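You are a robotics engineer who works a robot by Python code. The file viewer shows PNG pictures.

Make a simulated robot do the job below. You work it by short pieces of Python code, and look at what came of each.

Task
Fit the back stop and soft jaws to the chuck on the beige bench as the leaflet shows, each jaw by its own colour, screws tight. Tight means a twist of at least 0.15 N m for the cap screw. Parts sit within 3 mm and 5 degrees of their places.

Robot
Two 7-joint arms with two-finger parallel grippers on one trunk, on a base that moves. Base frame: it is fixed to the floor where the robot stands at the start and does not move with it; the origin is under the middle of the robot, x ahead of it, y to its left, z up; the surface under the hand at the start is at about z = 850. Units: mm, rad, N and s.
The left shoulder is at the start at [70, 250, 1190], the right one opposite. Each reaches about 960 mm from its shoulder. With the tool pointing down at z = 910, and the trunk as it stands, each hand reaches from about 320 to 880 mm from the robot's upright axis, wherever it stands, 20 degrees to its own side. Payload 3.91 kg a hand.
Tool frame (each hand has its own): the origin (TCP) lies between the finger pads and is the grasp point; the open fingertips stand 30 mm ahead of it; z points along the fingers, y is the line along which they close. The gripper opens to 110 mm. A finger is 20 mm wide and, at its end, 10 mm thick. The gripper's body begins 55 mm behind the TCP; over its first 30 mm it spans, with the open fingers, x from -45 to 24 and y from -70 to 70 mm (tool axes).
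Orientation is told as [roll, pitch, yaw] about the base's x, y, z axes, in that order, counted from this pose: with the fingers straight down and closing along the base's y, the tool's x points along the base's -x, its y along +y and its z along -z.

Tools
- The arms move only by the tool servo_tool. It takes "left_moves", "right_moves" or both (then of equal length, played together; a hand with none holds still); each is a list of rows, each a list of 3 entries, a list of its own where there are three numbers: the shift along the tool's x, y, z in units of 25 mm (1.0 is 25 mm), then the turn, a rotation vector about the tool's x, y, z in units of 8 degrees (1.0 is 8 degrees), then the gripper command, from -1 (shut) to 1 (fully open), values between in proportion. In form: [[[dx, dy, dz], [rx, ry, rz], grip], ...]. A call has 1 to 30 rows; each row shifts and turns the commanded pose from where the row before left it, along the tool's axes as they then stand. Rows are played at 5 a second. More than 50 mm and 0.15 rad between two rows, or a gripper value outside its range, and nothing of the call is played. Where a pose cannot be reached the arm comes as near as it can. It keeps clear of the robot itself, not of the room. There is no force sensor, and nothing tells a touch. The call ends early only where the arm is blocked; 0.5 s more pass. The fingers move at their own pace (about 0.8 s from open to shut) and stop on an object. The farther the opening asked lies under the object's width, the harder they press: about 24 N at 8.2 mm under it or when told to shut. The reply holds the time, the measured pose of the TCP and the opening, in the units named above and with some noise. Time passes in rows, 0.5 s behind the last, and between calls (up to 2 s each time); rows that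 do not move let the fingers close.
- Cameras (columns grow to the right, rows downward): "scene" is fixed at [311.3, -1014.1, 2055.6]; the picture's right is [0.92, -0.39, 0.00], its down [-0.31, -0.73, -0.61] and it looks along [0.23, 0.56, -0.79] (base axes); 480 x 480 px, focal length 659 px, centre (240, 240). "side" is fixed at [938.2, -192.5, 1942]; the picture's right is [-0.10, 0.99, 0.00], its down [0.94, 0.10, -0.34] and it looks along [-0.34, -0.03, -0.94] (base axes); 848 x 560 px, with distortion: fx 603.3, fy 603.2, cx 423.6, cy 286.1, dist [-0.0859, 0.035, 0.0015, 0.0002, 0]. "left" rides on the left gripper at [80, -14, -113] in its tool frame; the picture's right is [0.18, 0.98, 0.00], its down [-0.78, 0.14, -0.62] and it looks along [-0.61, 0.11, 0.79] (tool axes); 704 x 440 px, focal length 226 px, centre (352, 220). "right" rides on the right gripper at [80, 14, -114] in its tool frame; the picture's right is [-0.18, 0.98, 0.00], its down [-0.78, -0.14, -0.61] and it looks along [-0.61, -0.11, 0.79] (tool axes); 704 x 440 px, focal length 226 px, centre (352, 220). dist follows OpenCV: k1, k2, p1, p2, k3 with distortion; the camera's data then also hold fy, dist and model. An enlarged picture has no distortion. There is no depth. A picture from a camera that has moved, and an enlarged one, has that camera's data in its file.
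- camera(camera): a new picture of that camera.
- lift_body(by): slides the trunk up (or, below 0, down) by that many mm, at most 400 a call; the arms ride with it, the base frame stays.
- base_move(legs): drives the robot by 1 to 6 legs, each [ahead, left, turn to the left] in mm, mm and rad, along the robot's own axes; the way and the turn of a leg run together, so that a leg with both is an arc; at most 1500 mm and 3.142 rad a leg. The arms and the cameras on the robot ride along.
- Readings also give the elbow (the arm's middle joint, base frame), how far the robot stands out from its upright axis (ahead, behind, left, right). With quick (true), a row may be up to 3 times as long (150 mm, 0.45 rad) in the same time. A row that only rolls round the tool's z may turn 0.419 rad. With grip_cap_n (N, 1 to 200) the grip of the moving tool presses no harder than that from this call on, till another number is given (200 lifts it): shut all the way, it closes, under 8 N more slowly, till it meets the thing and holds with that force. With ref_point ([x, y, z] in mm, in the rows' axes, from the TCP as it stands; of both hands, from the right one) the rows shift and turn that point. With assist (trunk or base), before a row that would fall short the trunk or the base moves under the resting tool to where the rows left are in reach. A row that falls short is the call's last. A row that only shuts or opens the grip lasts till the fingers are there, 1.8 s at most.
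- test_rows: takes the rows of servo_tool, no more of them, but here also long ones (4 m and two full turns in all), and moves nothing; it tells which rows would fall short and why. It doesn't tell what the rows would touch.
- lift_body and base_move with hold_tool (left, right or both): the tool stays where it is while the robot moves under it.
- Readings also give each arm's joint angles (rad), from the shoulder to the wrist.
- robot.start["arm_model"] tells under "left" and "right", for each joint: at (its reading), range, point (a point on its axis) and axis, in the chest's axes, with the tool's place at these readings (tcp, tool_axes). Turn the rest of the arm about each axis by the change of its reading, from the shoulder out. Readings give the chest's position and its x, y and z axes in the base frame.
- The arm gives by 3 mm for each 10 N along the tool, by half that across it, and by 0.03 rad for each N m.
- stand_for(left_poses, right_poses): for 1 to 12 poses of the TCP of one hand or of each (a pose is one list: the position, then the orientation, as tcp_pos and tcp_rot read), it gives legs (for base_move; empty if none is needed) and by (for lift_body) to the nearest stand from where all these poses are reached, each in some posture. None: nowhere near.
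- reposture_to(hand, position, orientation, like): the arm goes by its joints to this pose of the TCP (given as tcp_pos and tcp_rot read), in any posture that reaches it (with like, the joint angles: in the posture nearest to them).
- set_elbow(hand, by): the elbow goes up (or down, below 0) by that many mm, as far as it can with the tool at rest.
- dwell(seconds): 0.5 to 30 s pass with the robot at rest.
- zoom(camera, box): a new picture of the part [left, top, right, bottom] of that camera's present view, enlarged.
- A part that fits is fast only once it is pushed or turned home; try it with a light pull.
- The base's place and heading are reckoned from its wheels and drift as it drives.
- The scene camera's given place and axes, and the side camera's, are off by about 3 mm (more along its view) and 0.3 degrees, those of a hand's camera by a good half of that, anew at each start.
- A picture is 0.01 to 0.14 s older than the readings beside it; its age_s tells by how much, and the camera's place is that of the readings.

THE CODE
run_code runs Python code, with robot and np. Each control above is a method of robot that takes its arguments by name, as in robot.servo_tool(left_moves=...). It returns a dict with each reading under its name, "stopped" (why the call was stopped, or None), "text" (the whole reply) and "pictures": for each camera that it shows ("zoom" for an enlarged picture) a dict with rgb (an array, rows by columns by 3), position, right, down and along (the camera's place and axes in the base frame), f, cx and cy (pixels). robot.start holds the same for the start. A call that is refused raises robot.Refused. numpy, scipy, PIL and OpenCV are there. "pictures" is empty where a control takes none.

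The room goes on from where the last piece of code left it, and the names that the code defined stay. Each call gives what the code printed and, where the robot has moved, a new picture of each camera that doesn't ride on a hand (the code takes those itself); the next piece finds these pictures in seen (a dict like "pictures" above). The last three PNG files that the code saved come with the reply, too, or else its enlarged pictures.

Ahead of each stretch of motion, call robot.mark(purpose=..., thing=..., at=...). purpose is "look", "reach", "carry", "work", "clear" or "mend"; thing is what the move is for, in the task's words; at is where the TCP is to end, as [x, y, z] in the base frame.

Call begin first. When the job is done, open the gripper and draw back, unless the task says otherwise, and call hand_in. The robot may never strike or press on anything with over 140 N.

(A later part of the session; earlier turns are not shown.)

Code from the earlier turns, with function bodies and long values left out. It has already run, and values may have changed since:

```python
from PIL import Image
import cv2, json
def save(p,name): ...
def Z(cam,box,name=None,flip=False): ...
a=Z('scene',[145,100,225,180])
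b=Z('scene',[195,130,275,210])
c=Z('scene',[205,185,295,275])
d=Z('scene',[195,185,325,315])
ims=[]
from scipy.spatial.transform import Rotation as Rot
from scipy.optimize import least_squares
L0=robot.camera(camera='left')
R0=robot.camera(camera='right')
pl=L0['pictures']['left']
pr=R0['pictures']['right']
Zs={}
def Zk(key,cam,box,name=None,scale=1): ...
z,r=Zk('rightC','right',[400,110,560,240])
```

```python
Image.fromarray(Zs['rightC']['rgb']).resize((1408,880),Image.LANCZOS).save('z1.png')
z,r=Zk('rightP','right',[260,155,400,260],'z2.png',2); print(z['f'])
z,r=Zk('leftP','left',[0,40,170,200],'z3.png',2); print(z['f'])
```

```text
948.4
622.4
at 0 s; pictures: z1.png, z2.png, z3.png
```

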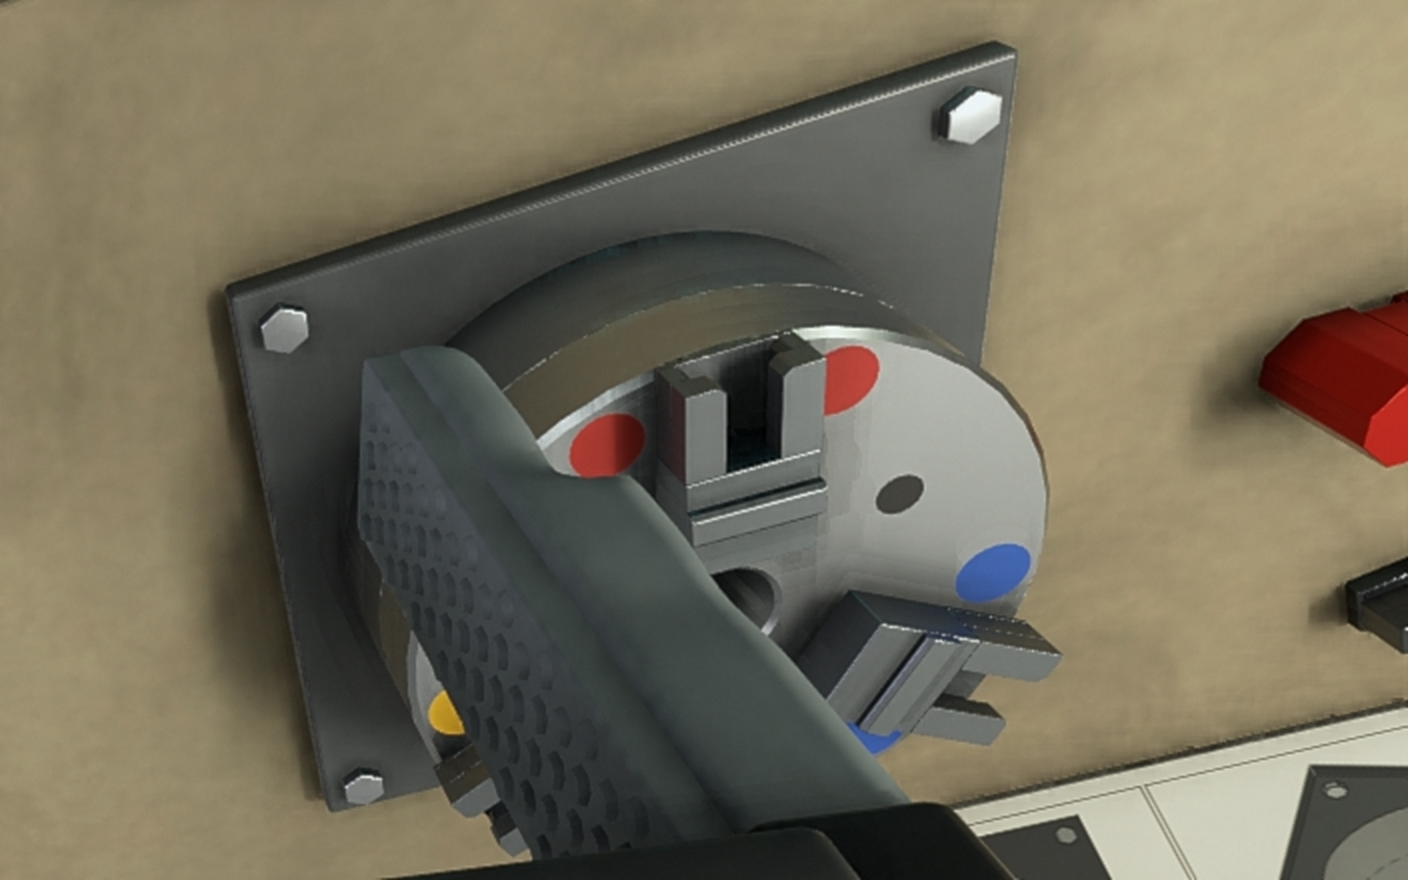

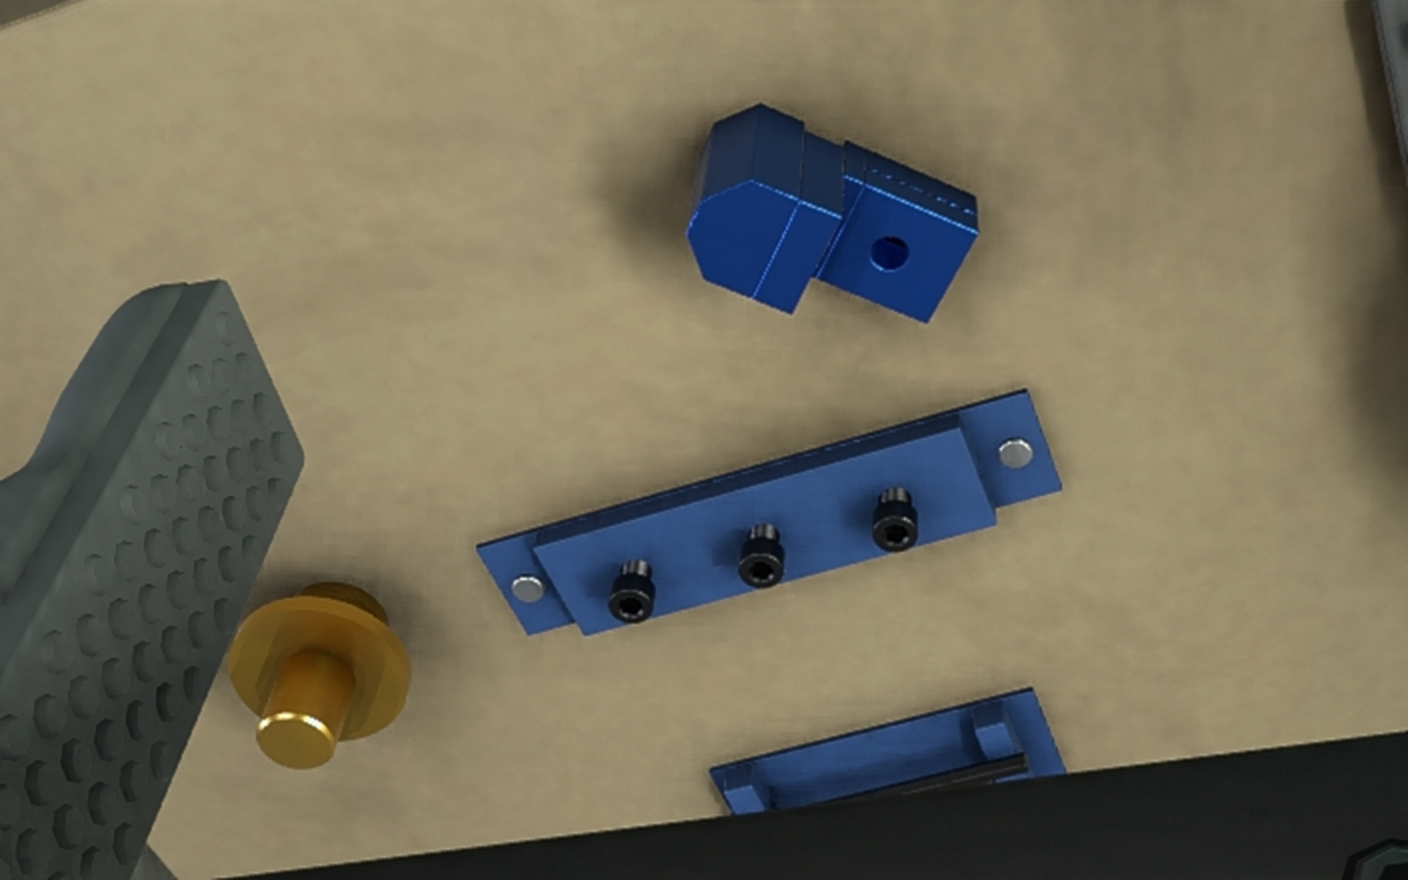

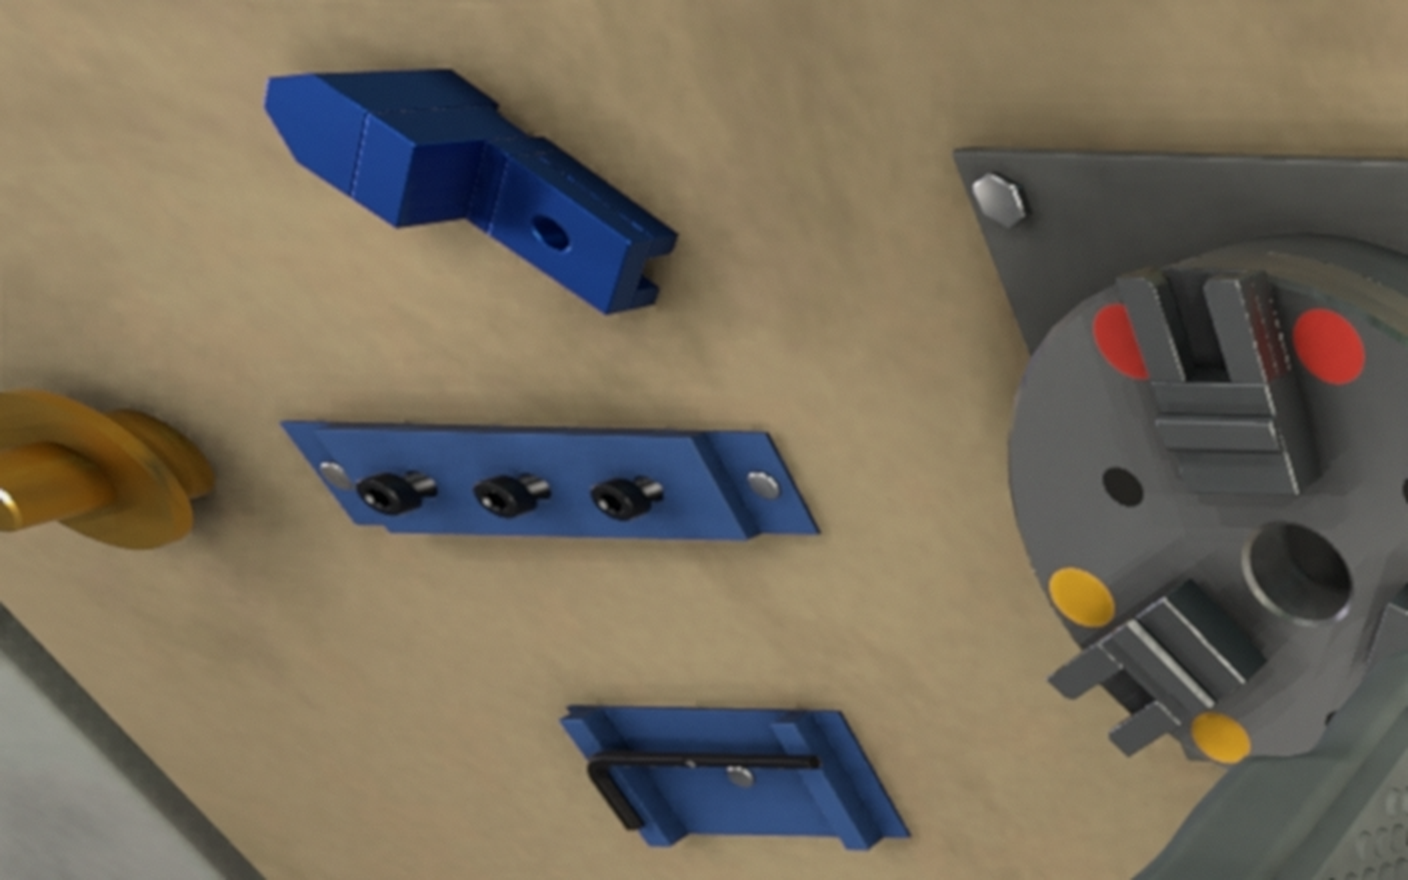

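```python
z,r=Zk('sideP','side',[170,280,330,390],'z1.png',2); print(z['f'])
z,r=Zk('sceneP','scene',[255,295,405,425],'z2.png',3); print(z['f'])
z,r=Zk('sideL','side',[525,255,690,425],'z3.png',2); print(z['f'])
```

```text
3049.4
2110.1
1969.7
at 0 s; pictures: z1.png, z2.png, z3.png
```

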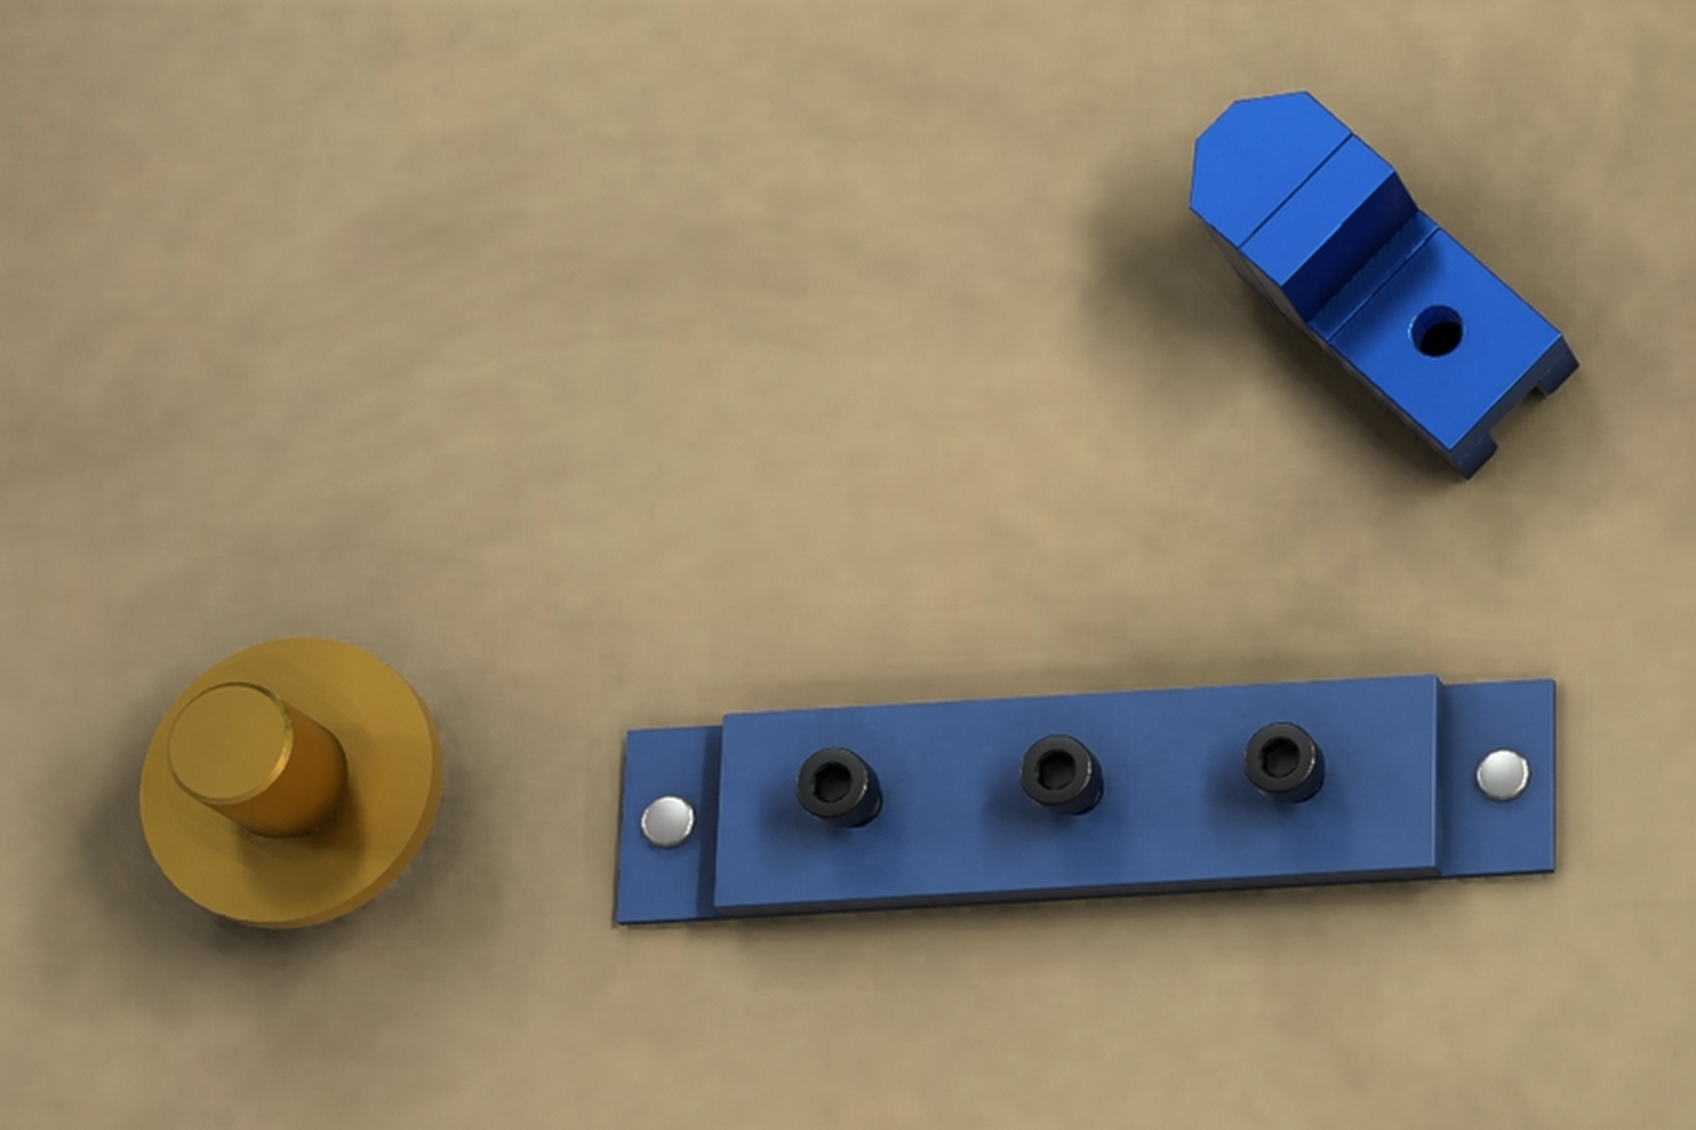

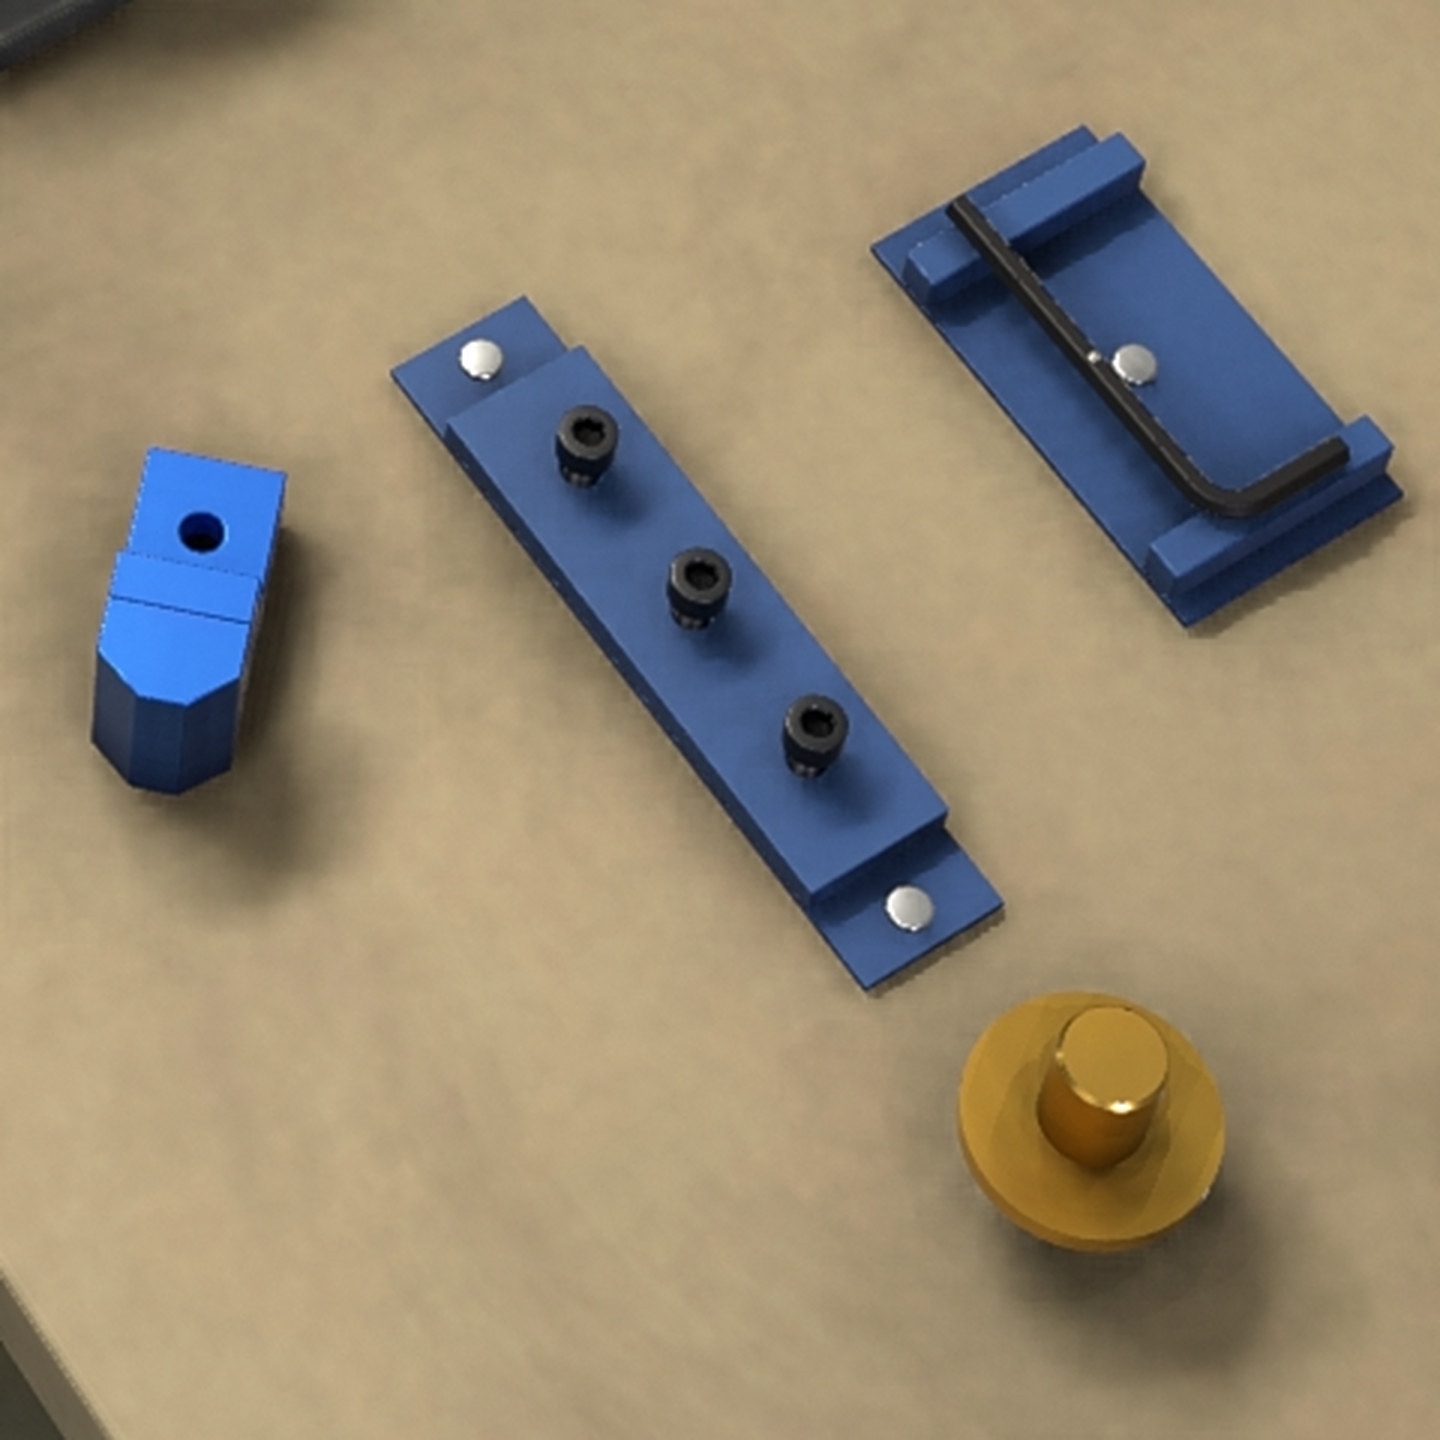

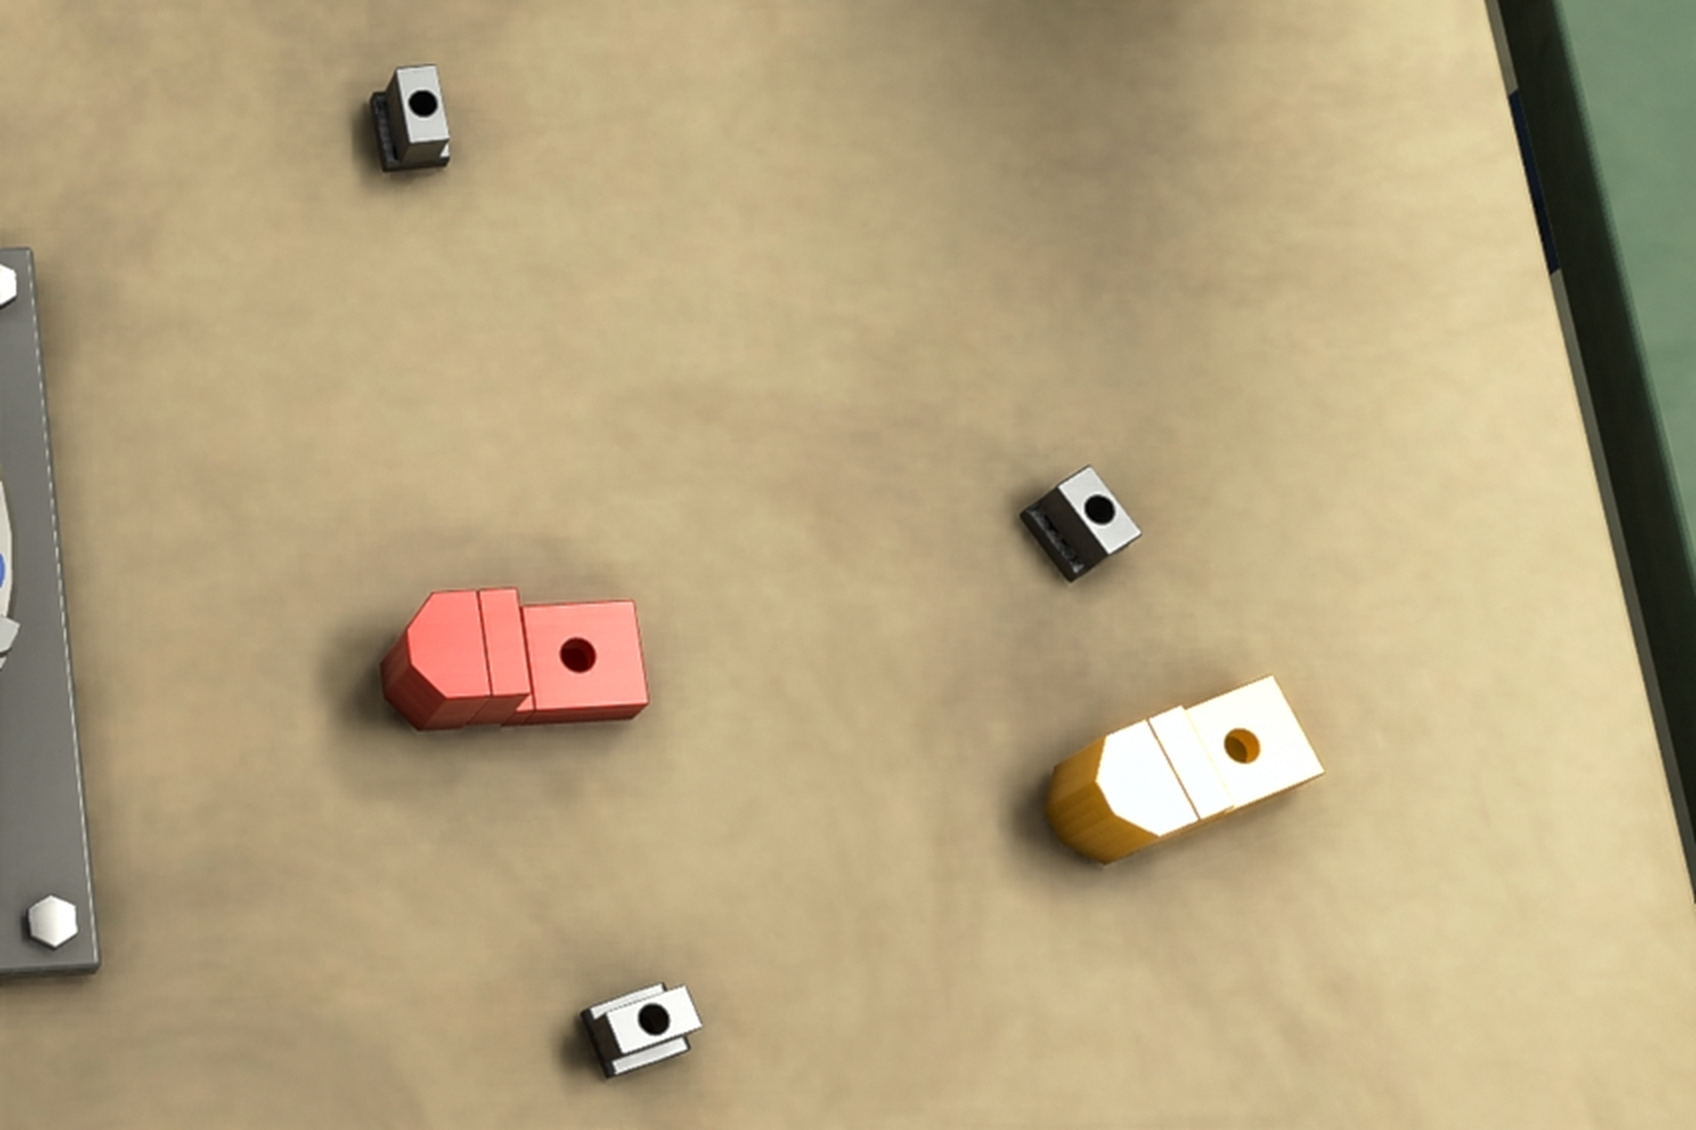

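```python
z,r=Zk('leftL','left',[335,25,475,205],'z1.png',2); print(z['f'])
z,r=Zk('sceneL','scene',[150,95,250,195],'z2.png',2); print(z['f'])
z,r=Zk('rightL','right',[550,50,704,215],'z3.png',2); print(z['f'])
```

```text
553.2
3165.1
603.5
at 0 s; pictures: z1.png, z2.png, z3.png
```

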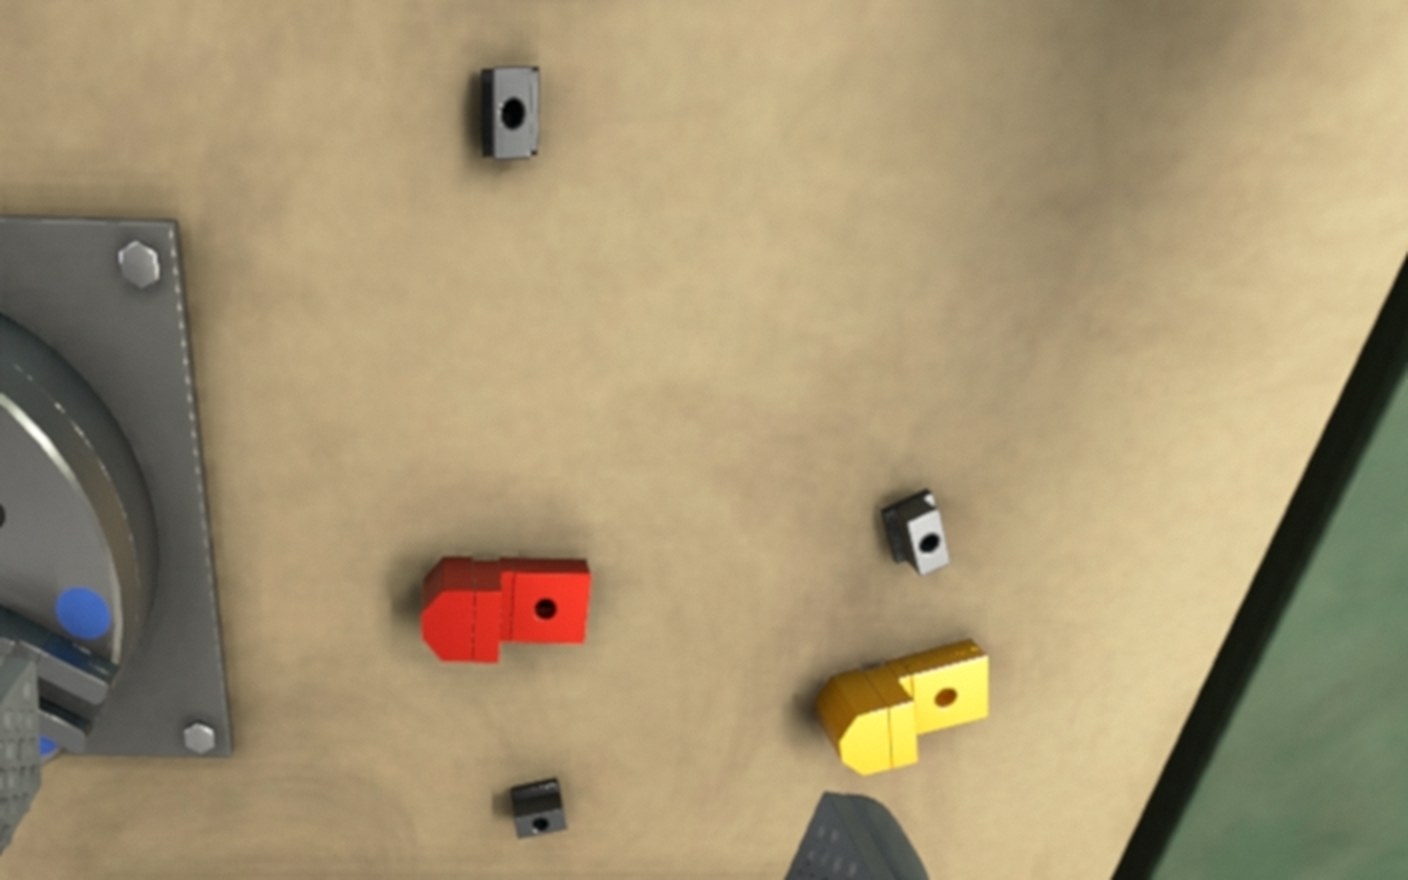

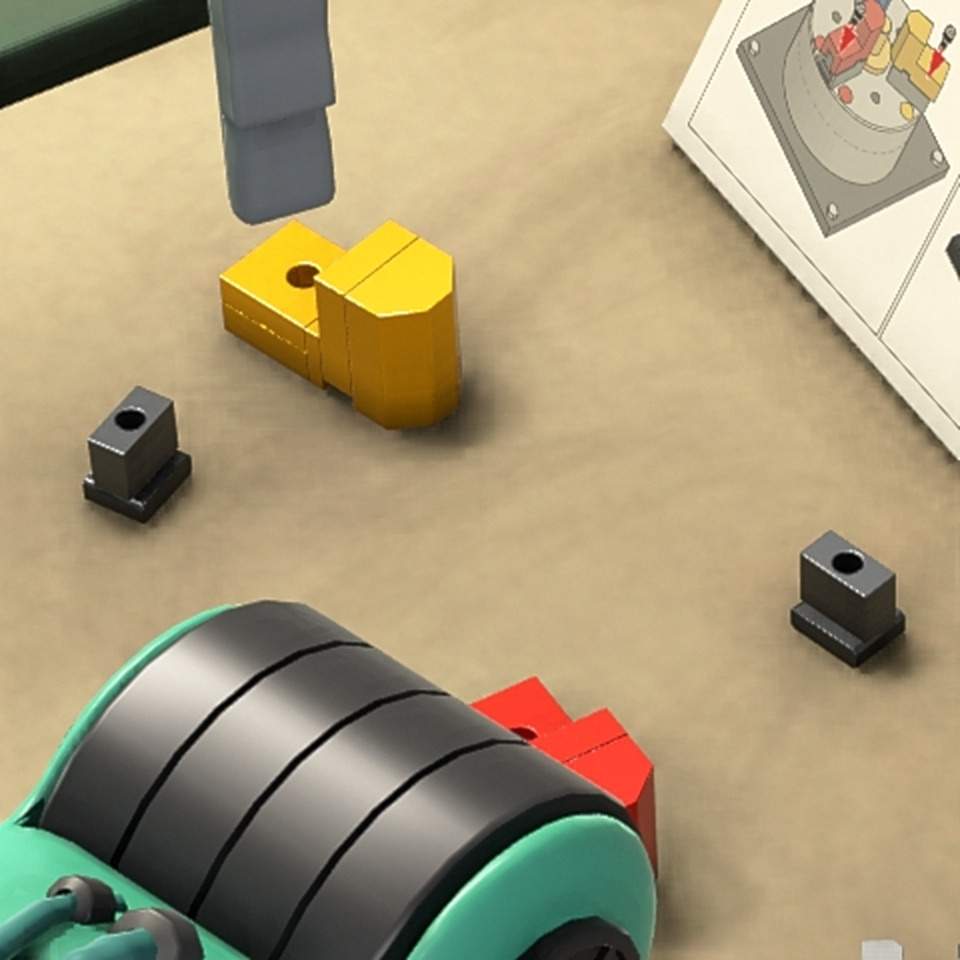

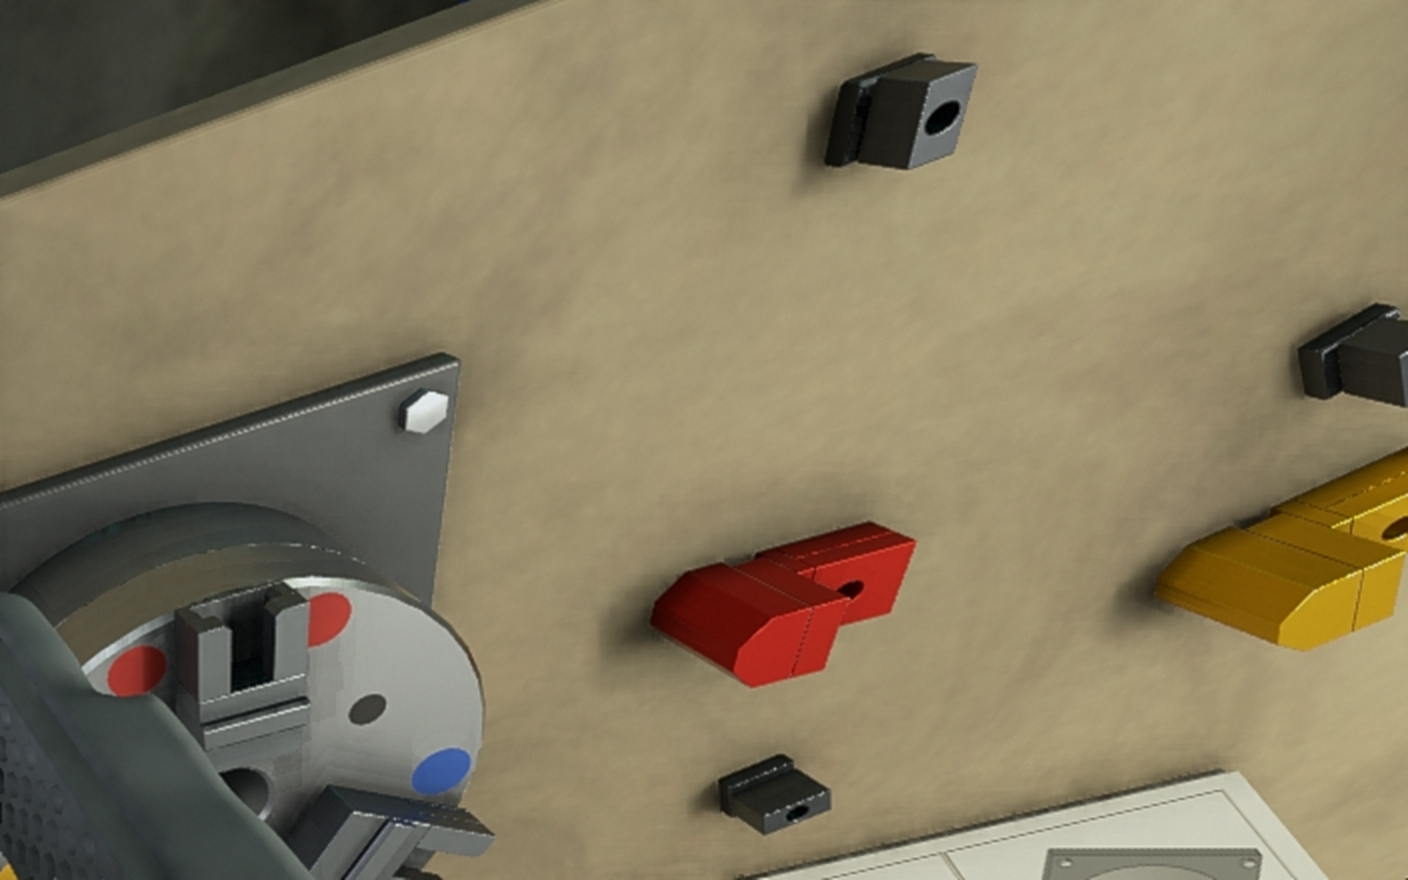

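```python
OBS=[]  # (zkey, ptname, u, v, sigma_px)
def add(zk,sc,d,sig=0.6):
    for n,(u,v) in d.items(): OBS.append((zk,n,u/sc,v/sc,sig))
add('sideC',2,dict(rA=(672,181.5),rB=(982,164.5),d1=(588,400),d2=(1092.5,372),d3=(868,817),yA=(449,597.5),yB=(622,861.5),bA=(1255.5,552),bB=(1118,833),B1=(338,178),B2=(1291,126),B4=(1380,1079)))
add('sceneC',2,dict(d2=(238,361),d3=(676,350),d1=(472.5,661),rA=(256,687),yA=(691,676),bA=(316,210),bB=(584,204)))
add('leftC',2,dict(rB=(716.5,242),d1=(441,429),d2=(840,438),yA=(386.5,576),yB=(572,764),bA=(982.5,589.5),B1=(274,46),B2=(1066,66),B4=(1156,777)))
add('rightC',2,dict(rA=(607,445.5),d2=(899.5,494),bA=(993,572.5),B1=(284,330),B2=(973,117),B3=(363,787)))
add('sideP',2,dict(v1=(1502,774),v2=(666,820),s1=(1279,758),s2=(1056,770),s3=(831,782),hB=(1436,331),stop=(229,742),bj1=(1562,333),bj2=(1451,449),bj3=(1394,171),bj4=(1281,286)))
add('sceneP',3,dict(v1=(481,358),v2=(910,907),s1=(588,430),s2=(701,573),s3=(817,721),hB=(203,531),stop=(1112,1054),bj1=(151,447),bj2=(287,473),bj3=(119,551),bj4=(259,577),v3=(1134,363)))
add('rightP',2,dict(v1=(1015,453),v2=(527,589),s1=(895,534),s2=(761,570),s3=(631,606),hB=(889,254),stop=(296,743),bj1=(978,232),bj2=(927,323),bj3=(841,217),bj4=(793,315)))
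add('leftP',2,dict(v1=(763,485),hB=(550,233),bj1=(632,241),bj2=(607,314),bj3=(416,146),bj4=(397,227),s1=(610,501),s2=(493,498),s3=(376,495),v3=(739,776)),1.0)
add('sideL',2,dict(n1=(423,103),n2=(1099.5,509.5),n3=(654,1019),hR=(578,655),hY=(1242,746),B4=(52,921)))
add('leftL',2,dict(n1=(513,113),n2=(929,542),n3=(541,824),hR=(545.5,608.5),hY=(945.5,697),B2=(139,263),B4=(199,738),bA=(83,613)))
add('sceneL',2,dict(n2=(130,419),n3=(847.5,562.5),hY=(304,276)))
add('rightL',2,dict(n1=(942,117),n3=(797,813),B2=(426,411),d2=(367,709),bA=(441,771)))
CAMS=['scene','side','left','right']
CAL={c:np.zeros(6) for c in CAMS}
def campose(z,cal=None):
    c=(cal or CAL)[z['cam']]
    R=np.array([z['right'],z['down'],z['along']]).T
    U,_,Vt=np.linalg.svd(R); R=U@Vt
    return np.array(z['position'])+R@c[:3], R@Rot.from_rotvec(c[3:]).as_matrix()
def proj(z,P,cal=None):
    o,R=campose(z,cal); q=(np.asarray(P,float)-o)@R
    return np.stack([z['f']*q[...,0]/q[...,2]+z['cx'], z['f']*q[...,1]/q[...,2]+z['cy']],-1)
def ray(z,u,v,cal=None):
    o,R=campose(z,cal); d=R@np.array([(u-z['cx'])/z['f'],(v-z['cy'])/z['f'],1]); return o,d/np.linalg.norm(d)
def tri(obs):
    A=np.zeros((3,3)); b=np.zeros(3)
    for z,u,v in obs:
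        o,d=ray(z,u,v); M=np.eye(3)-np.outer(d,d); A+=M; b+=M@o
    return np.linalg.lstsq(A,b,rcond=None)[0]
def onz(z,u,v,h):
    o,d=ray(z,u,v); return o+d*(h-o[2])/d[2]
PT={}
SAMEZ=[['rA','rB','d1','d2','d3','yA','yB','bA','bB'],['B1','B2','B3','B4'],['n1','n2','n3'],['hR','hY','hB','bj1','bj2'],['s1','s2','s3'],['v1','v2']]
def bundle(verbose=True):
    global CAL
    names=sorted({o[1] for o in OBS})
    x0=[CAL[c] for c in CAMS]
    for n in names:
        if n not in PT:
            ob=[(Zs[o[0]],o[2],o[3]) for o in OBS if o[1]==n]
            PT[n]=tri(ob) if len({id(o[0]) for o in ob})>1 else onz(ob[0][0],ob[0][1],ob[0][2],865)
        x0.append(PT[n])
    x0=np.concatenate(x0)
    def res(x):
        cal={c:x[6*i:6*i+6] for i,c in enumerate(CAMS)}
        P={n:x[24+3*i:27+3*i] for i,n in enumerate(names)}
        r=[]; cache={}
        for zk,n,u,v,s in OBS:
            z=Zs[zk]
            if zk not in cache: cache[zk]=campose(z,cal)
            o,R=cache[zk]; q=(P[n]-o)@R
            r+= [(z['f']*q[0]/q[2]+z['cx']-u)/s,(z['f']*q[1]/q[2]+z['cy']-v)/s]
        for c in CAMS:
            k=1 if c in('scene','side') else 0.55
            r+=list(cal[c][:3]/(np.array([2,2,4])*k))+list(cal[c][3:]/(0.004*k))
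        for g in SAMEZ:
            zz=np.array([P[n][2] for n in g if n in P]); r+=list((zz-zz.mean())/0.1)
        return np.array(r)
    s=least_squares(res,x0,x_scale=np.r_[np.tile([1,1,1,.001,.001,.001],4),np.ones(3*len(names))],loss='soft_l1',f_scale=2)
    for i,c in enumerate(CAMS): CAL[c]=s.x[6*i:6*i+6]
    for i,n in enumerate(names): PT[n]=s.x[24+3*i:27+3*i]
    if verbose:
        for c in CAMS: print(c,CAL[c][:3],np.degrees(CAL[c][3:]))
        r=s.fun[:2*len(OBS)].reshape(-1,2); print('rms',np.sqrt((r**2).mean()))
        for o,e in zip(OBS,r):
            if np.abs(e).max()>2.5: print(o[:2],e)
        C=np.linalg.inv(s.jac.T@s.jac); sd=np.sqrt(np.diag(C))
        for i,n in enumerate(names): print(n,PT[n],sd[24+3*i:27+3*i])
bundle()
```

```text
scene [ 0.28 -1.8   1.98] [-0.24  0.05  0.11]
side [-2.26  0.55 -1.72] [-0.07 -0.15  0.14]
left [ 0.31 -0.5   2.  ] [-0.04 -0.09  0.07]
right [-0.19 -0.01 -2.42] [-0.    0.15 -0.2 ]
rms 0.3729391468498997
B1 [ 595.35 -311.39  868.34] [1.32 0.92 1.98]
B2 [ 566.77 -130.26  868.33] [1.31 0.96 1.98]
B3 [ 775.41 -283.24  868.34] [1.74 1.06 1.98]
B4 [ 747.8  -101.69  868.35] [1.54 1.04 1.98]
bA [ 669.36 -134.96  934.01] [1.37 0.94 1.8 ]
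bB [ 721.49 -155.13  933.98] [1.44 0.96 1.8 ]
bj1 [ 626.82 -426.23  871.64] [1.36 1.02 1.99]
bj2 [ 650.71 -443.03  871.64] [1.39 1.06 1.99]
bj3 [ 605.46 -456.8   893.1 ] [1.33 1.05 1.95]
bj4 [ 629.3  -473.43  893.5 ] [1.36 1.08 1.95]
d1 [ 653.21 -254.82  933.97] [1.33 0.89 1.8 ]
d2 [ 639.23 -166.1   933.99] [1.33 0.91 1.8 ]
d3 [ 722.98 -198.37  933.98] [1.43 0.93 1.8 ]
hB [ 628.75 -449.3   871.69] [1.37 1.06 1.99]
hR [660.49  38.51 871.66] [1.49 1.25 1.99]
hY [668.1  220.75 871.66] [1.58 1.66 1.99]
n1 [502.11 -10.48 876.92] [1.32 1.13 2.02]
n2 [605.64 181.65 876.93] [1.48 1.54 2.02]
n3 [759.78  59.39 876.92] [1.63 1.31 2.02]
rA [ 611.11 -244.14  933.98] [1.29 0.88 1.8 ]
rB [ 602.54 -189.    933.99] [1.3  0.89 1.8 ]
s1 [ 712.07 -462.39  878.44] [1.47 1.1  1.96]
s2 [ 718.18 -501.67  878.43] [1.49 1.16 1.96]
s3 [ 724.36 -541.13  878.44] [1.51 1.23 1.96]
stop [ 733.56 -637.48  907.24] [1.53 1.4  1.91]
v1 [ 706.32 -426.99  856.34] [1.47 1.06 2.03]
v2 [ 729.86 -576.8   856.35] [1.55 1.31 2.03]
v3 [ 836.15 -483.09  856.18] [1.77 1.26 2.15]
yA [ 691.42 -275.12  933.97] [1.38 0.91 1.8 ]
yB [ 734.98 -239.89  933.99] [1.44 0.93 1.8 ]
at 0 s; pictures: none, as the robot has not moved
```

```python
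def chuck():
    global C,ANG
    C=np.mean([PT[k] for k in ['d1','d2','d3','rA','rB','yA','yB','bA','bB']],0)
    a=[]
    for k,off in [('d3',180),('d1',-60),('d2',60)]:
        d=PT[k]-C; a.append((np.degrees(np.arctan2(d[1],d[0]))+off)%360)
    for (p,q),off in [(('rA','rB'),0),(('yA','yB'),-120),(('bA','bB'),120)]:
        d=(PT[p]+PT[q])/2-C; a.append((np.degrees(np.arctan2(d[1],d[0]))+off)%360)
    a0=np.mean(a); ANG={'R':a0,'Y':a0+120-360,'B':a0-120}
    return a
print(chuck(),C,ANG)
def Rz(a):
    a=np.radians(a); return np.array([[np.cos(a),-np.sin(a),0],[np.sin(a),np.cos(a),0],[0,0,1]])
def loc(j,P): return Rz(ANG[j]).T@(np.asarray(P)-C)
def glob(j,p): return C+np.asarray(p,float)@Rz(ANG[j]).T
def T(*obs):
    ob=[(Zs[k],u/s,v/s) for k,s,u,v in obs]; P=tri(ob)
    return P, max(np.abs(proj(z,P)-[u,v]).max() for z,u,v in ob)
for nm,a,b in [('in top',(1047,499),(379,288)),('in top',(968,656),(535,285)),('out top',(1330,636),(371,86)),('out top',(1253,796),(523,82)),('slot end',(1178,620),(421,176)),('slot end',(1146,686),(482,175)),('ten in',(1116,526),(379,224)),('ten out',(1153,544),(378,199)),('ten in',(1041,684),(532,221)),('ten out',(1077,703),(531,196)),('bot',(966,679),(533,337))]:
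    P,e=T(('sideC',2)+a,('sceneC',2)+b); print(nm,loc('B',P),round(e,1))
# blue soft jaw
for nm,ob in [('bot corner',[('sideP',2,1579,365),('rightP',2,976,196),('leftP',2,678,236)]),('bot corner2',[('sideP',2,1467,479),('leftP',2,655,303)]),
  ('nose1',[('sideP',2,1234,102),('sceneP',3,139,696)]),('nose2',[('sideP',2,1197,140),('sceneP',3,184,703)]),('sh1',[('sideP',2,1306,92),('sceneP',3,99,648),('rightP',2,751,181)]),('sh2',[('sideP',2,1190,206),('sceneP',3,239,675)]),
  ('sh1 bot',[('sceneP',3,92,741),('rightP',2,760,103)]),('ten bot in',[('rightP',2,804,122),('leftP',2,498,104)]),('ten bot out',[('rightP',2,847,141),('leftP',2,543,138)]),('line',[('sideP',2,1353,133),('sceneP',3,111,596),('rightP',2,800,202)])]:
    P,e=T(*ob)
    ax=(PT['bj1']+PT['bj2'])/2-PT['hB']; ax2=(PT['bj1']-PT['bj3']+PT['bj2']-PT['bj4']); a=np.degrees(np.arctan2(ax2[1],ax2[0]))
    print(nm,Rz(a).T@(P-PT['hB']),round(P[2],1),round(e,1))
for k in ['bj1','bj2','bj3','bj4']: print(k,Rz(a).T@(PT[k]-PT['hB']))
print(a)
```

```text
[np.float64(188.91334787634256), np.float64(188.98318147867224), np.float64(188.95693956653832), np.float64(188.89978374084856), np.float64(188.9959934763893), np.float64(188.95019963174735)] [ 671.81 -206.39  933.98] {'R': np.float64(188.94990762842303), 'Y': np.float64(-51.050092371576966), 'B': np.float64(68.94990762842303)}
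in top [30.17 15.85 17.08] 0.2
in top [ 30.08 -15.62  17.06] 0.4
out top [84.22 15.73 17.53] 0.3
out top [ 84.2  -15.73  17.75] 0.1
slot end [59.62  6.39 17.32] 0.1
slot end [59.72 -6.32 16.96] 0.2
ten in [43.21 15.52 21.81] 0.0
ten out [50.24 15.55 21.43] 0.1
ten in [ 43.65 -15.46  21.19] 0.7
ten out [ 50.56 -15.6   20.91] 0.6
bot [ 30.25 -15.52   0.1 ] 0.4
bot corner [ 18.08  14.57 -18.97] 852.7 1.1
bot corner2 [ 17.32 -14.68 -20.28] 851.4 0.3
nose1 [-51.19   4.98  21.49] 893.2 0.3
nose2 [-50.96  -4.44  21.75] 893.4 0.2
sh1 [-42.43  14.87  21.94] 893.6 0.4
sh2 [-42.68 -14.26  22.23] 893.9 0.2
sh1 bot [-42.58  14.99 -19.64] 852.0 0.0
ten bot in [-30.52  14.77 -19.35] 852.3 0.5
ten bot out [-18.6   14.63 -19.02] 852.7 0.8
line [-30.16  14.76  22.04] 893.7 0.5
bj1 [17.77 14.83 -0.05]
bj2 [ 17.74 -14.38  -0.05]
bj3 [-19.51  14.76  21.41]
bj4 [-19.44 -14.31  21.81]
54.95181461375488
at 0 s; pictures: none, as the robot has not moved
```

```python
def Zat(key,cam,P,half,name=None,scale=2,full=None):
    # zoom round a 3D point; half = half height of the box in picture px
    p=full or robot.camera(camera=cam)['pictures'][cam]
    p=dict(p); p['cam']=cam
    R=np.array([p['right'],p['down'],p['along']]).T
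    q=(np.asarray(P,float)-p['position'])@R; x,y=q[0]/q[2],q[1]/q[2]
    if 'dist' in p:
        k1,k2=p['dist'][:2]; r2=x*x+y*y; s=1+k1*r2+k2*r2*r2; x*=s;y*=s
    u,v=p['f']*x+p['cx'],p['f']*y+p['cy']; H,W=p['rgb'].shape[:2]; hw=half*W/H
    u=np.clip(u,hw,W-hw); v=np.clip(v,half,H-half)
    return Zk(key,cam,[u-hw,v-half,u+hw,v+half],name,scale)[0]
a=Zat('r_slot','right',glob('R',[78,0,10]),18,'z1.png',2)
b=Zat('s_slot','scene',glob('Y',[78,0,10]),16,'z2.png',2)
S=robot.start
c=Zat('fR_scene','scene',np.array(S['right_tcp_pos'])+[0,0,10],45,'z3.png',2)
print(a['f'],b['f'],c['f'])
sp=dict(S['pictures']['side']);sp['cam']='side'
def undist(u,v):
    K=np.array([[sp['f'],0,sp['cx']],[0,sp['fy'],sp['cy']],[0,0,1]]); q=cv2.undistortPoints(np.array([[[u,v]]],float),K,np.array(sp['dist']))[0,0]
    return q[0]*sp['f']+sp['cx'],q[1]*sp['f']+sp['cy']
for nm,uv,h in [('table',(151,267),852),('table',(700,238),852),('leaf',(452,450),852),('leaf',(684,436),852)]:
    print(nm,onz(sp,*undist(*uv),h))
sc=dict(S['pictures']['scene']);sc['cam']='scene'
print(tri([(sp,)+undist(783,531),(sc,268,6)]),tri([(sp,)+undist(467,556),(sc,377,101)]))
```

```text
2766.1 9890.9 3516.8
table [ 560.91 -779.49  852.  ]
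table [390.21 305.97 852.  ]
leaf [ 848.2  -157.14  852.  ]
leaf [785.97 255.8  852.  ]
[ 933.64  279.03 1112.35] [ 998.46 -135.12 1121.04]
at 0 s; pictures: z1.png, z2.png, z3.png
```

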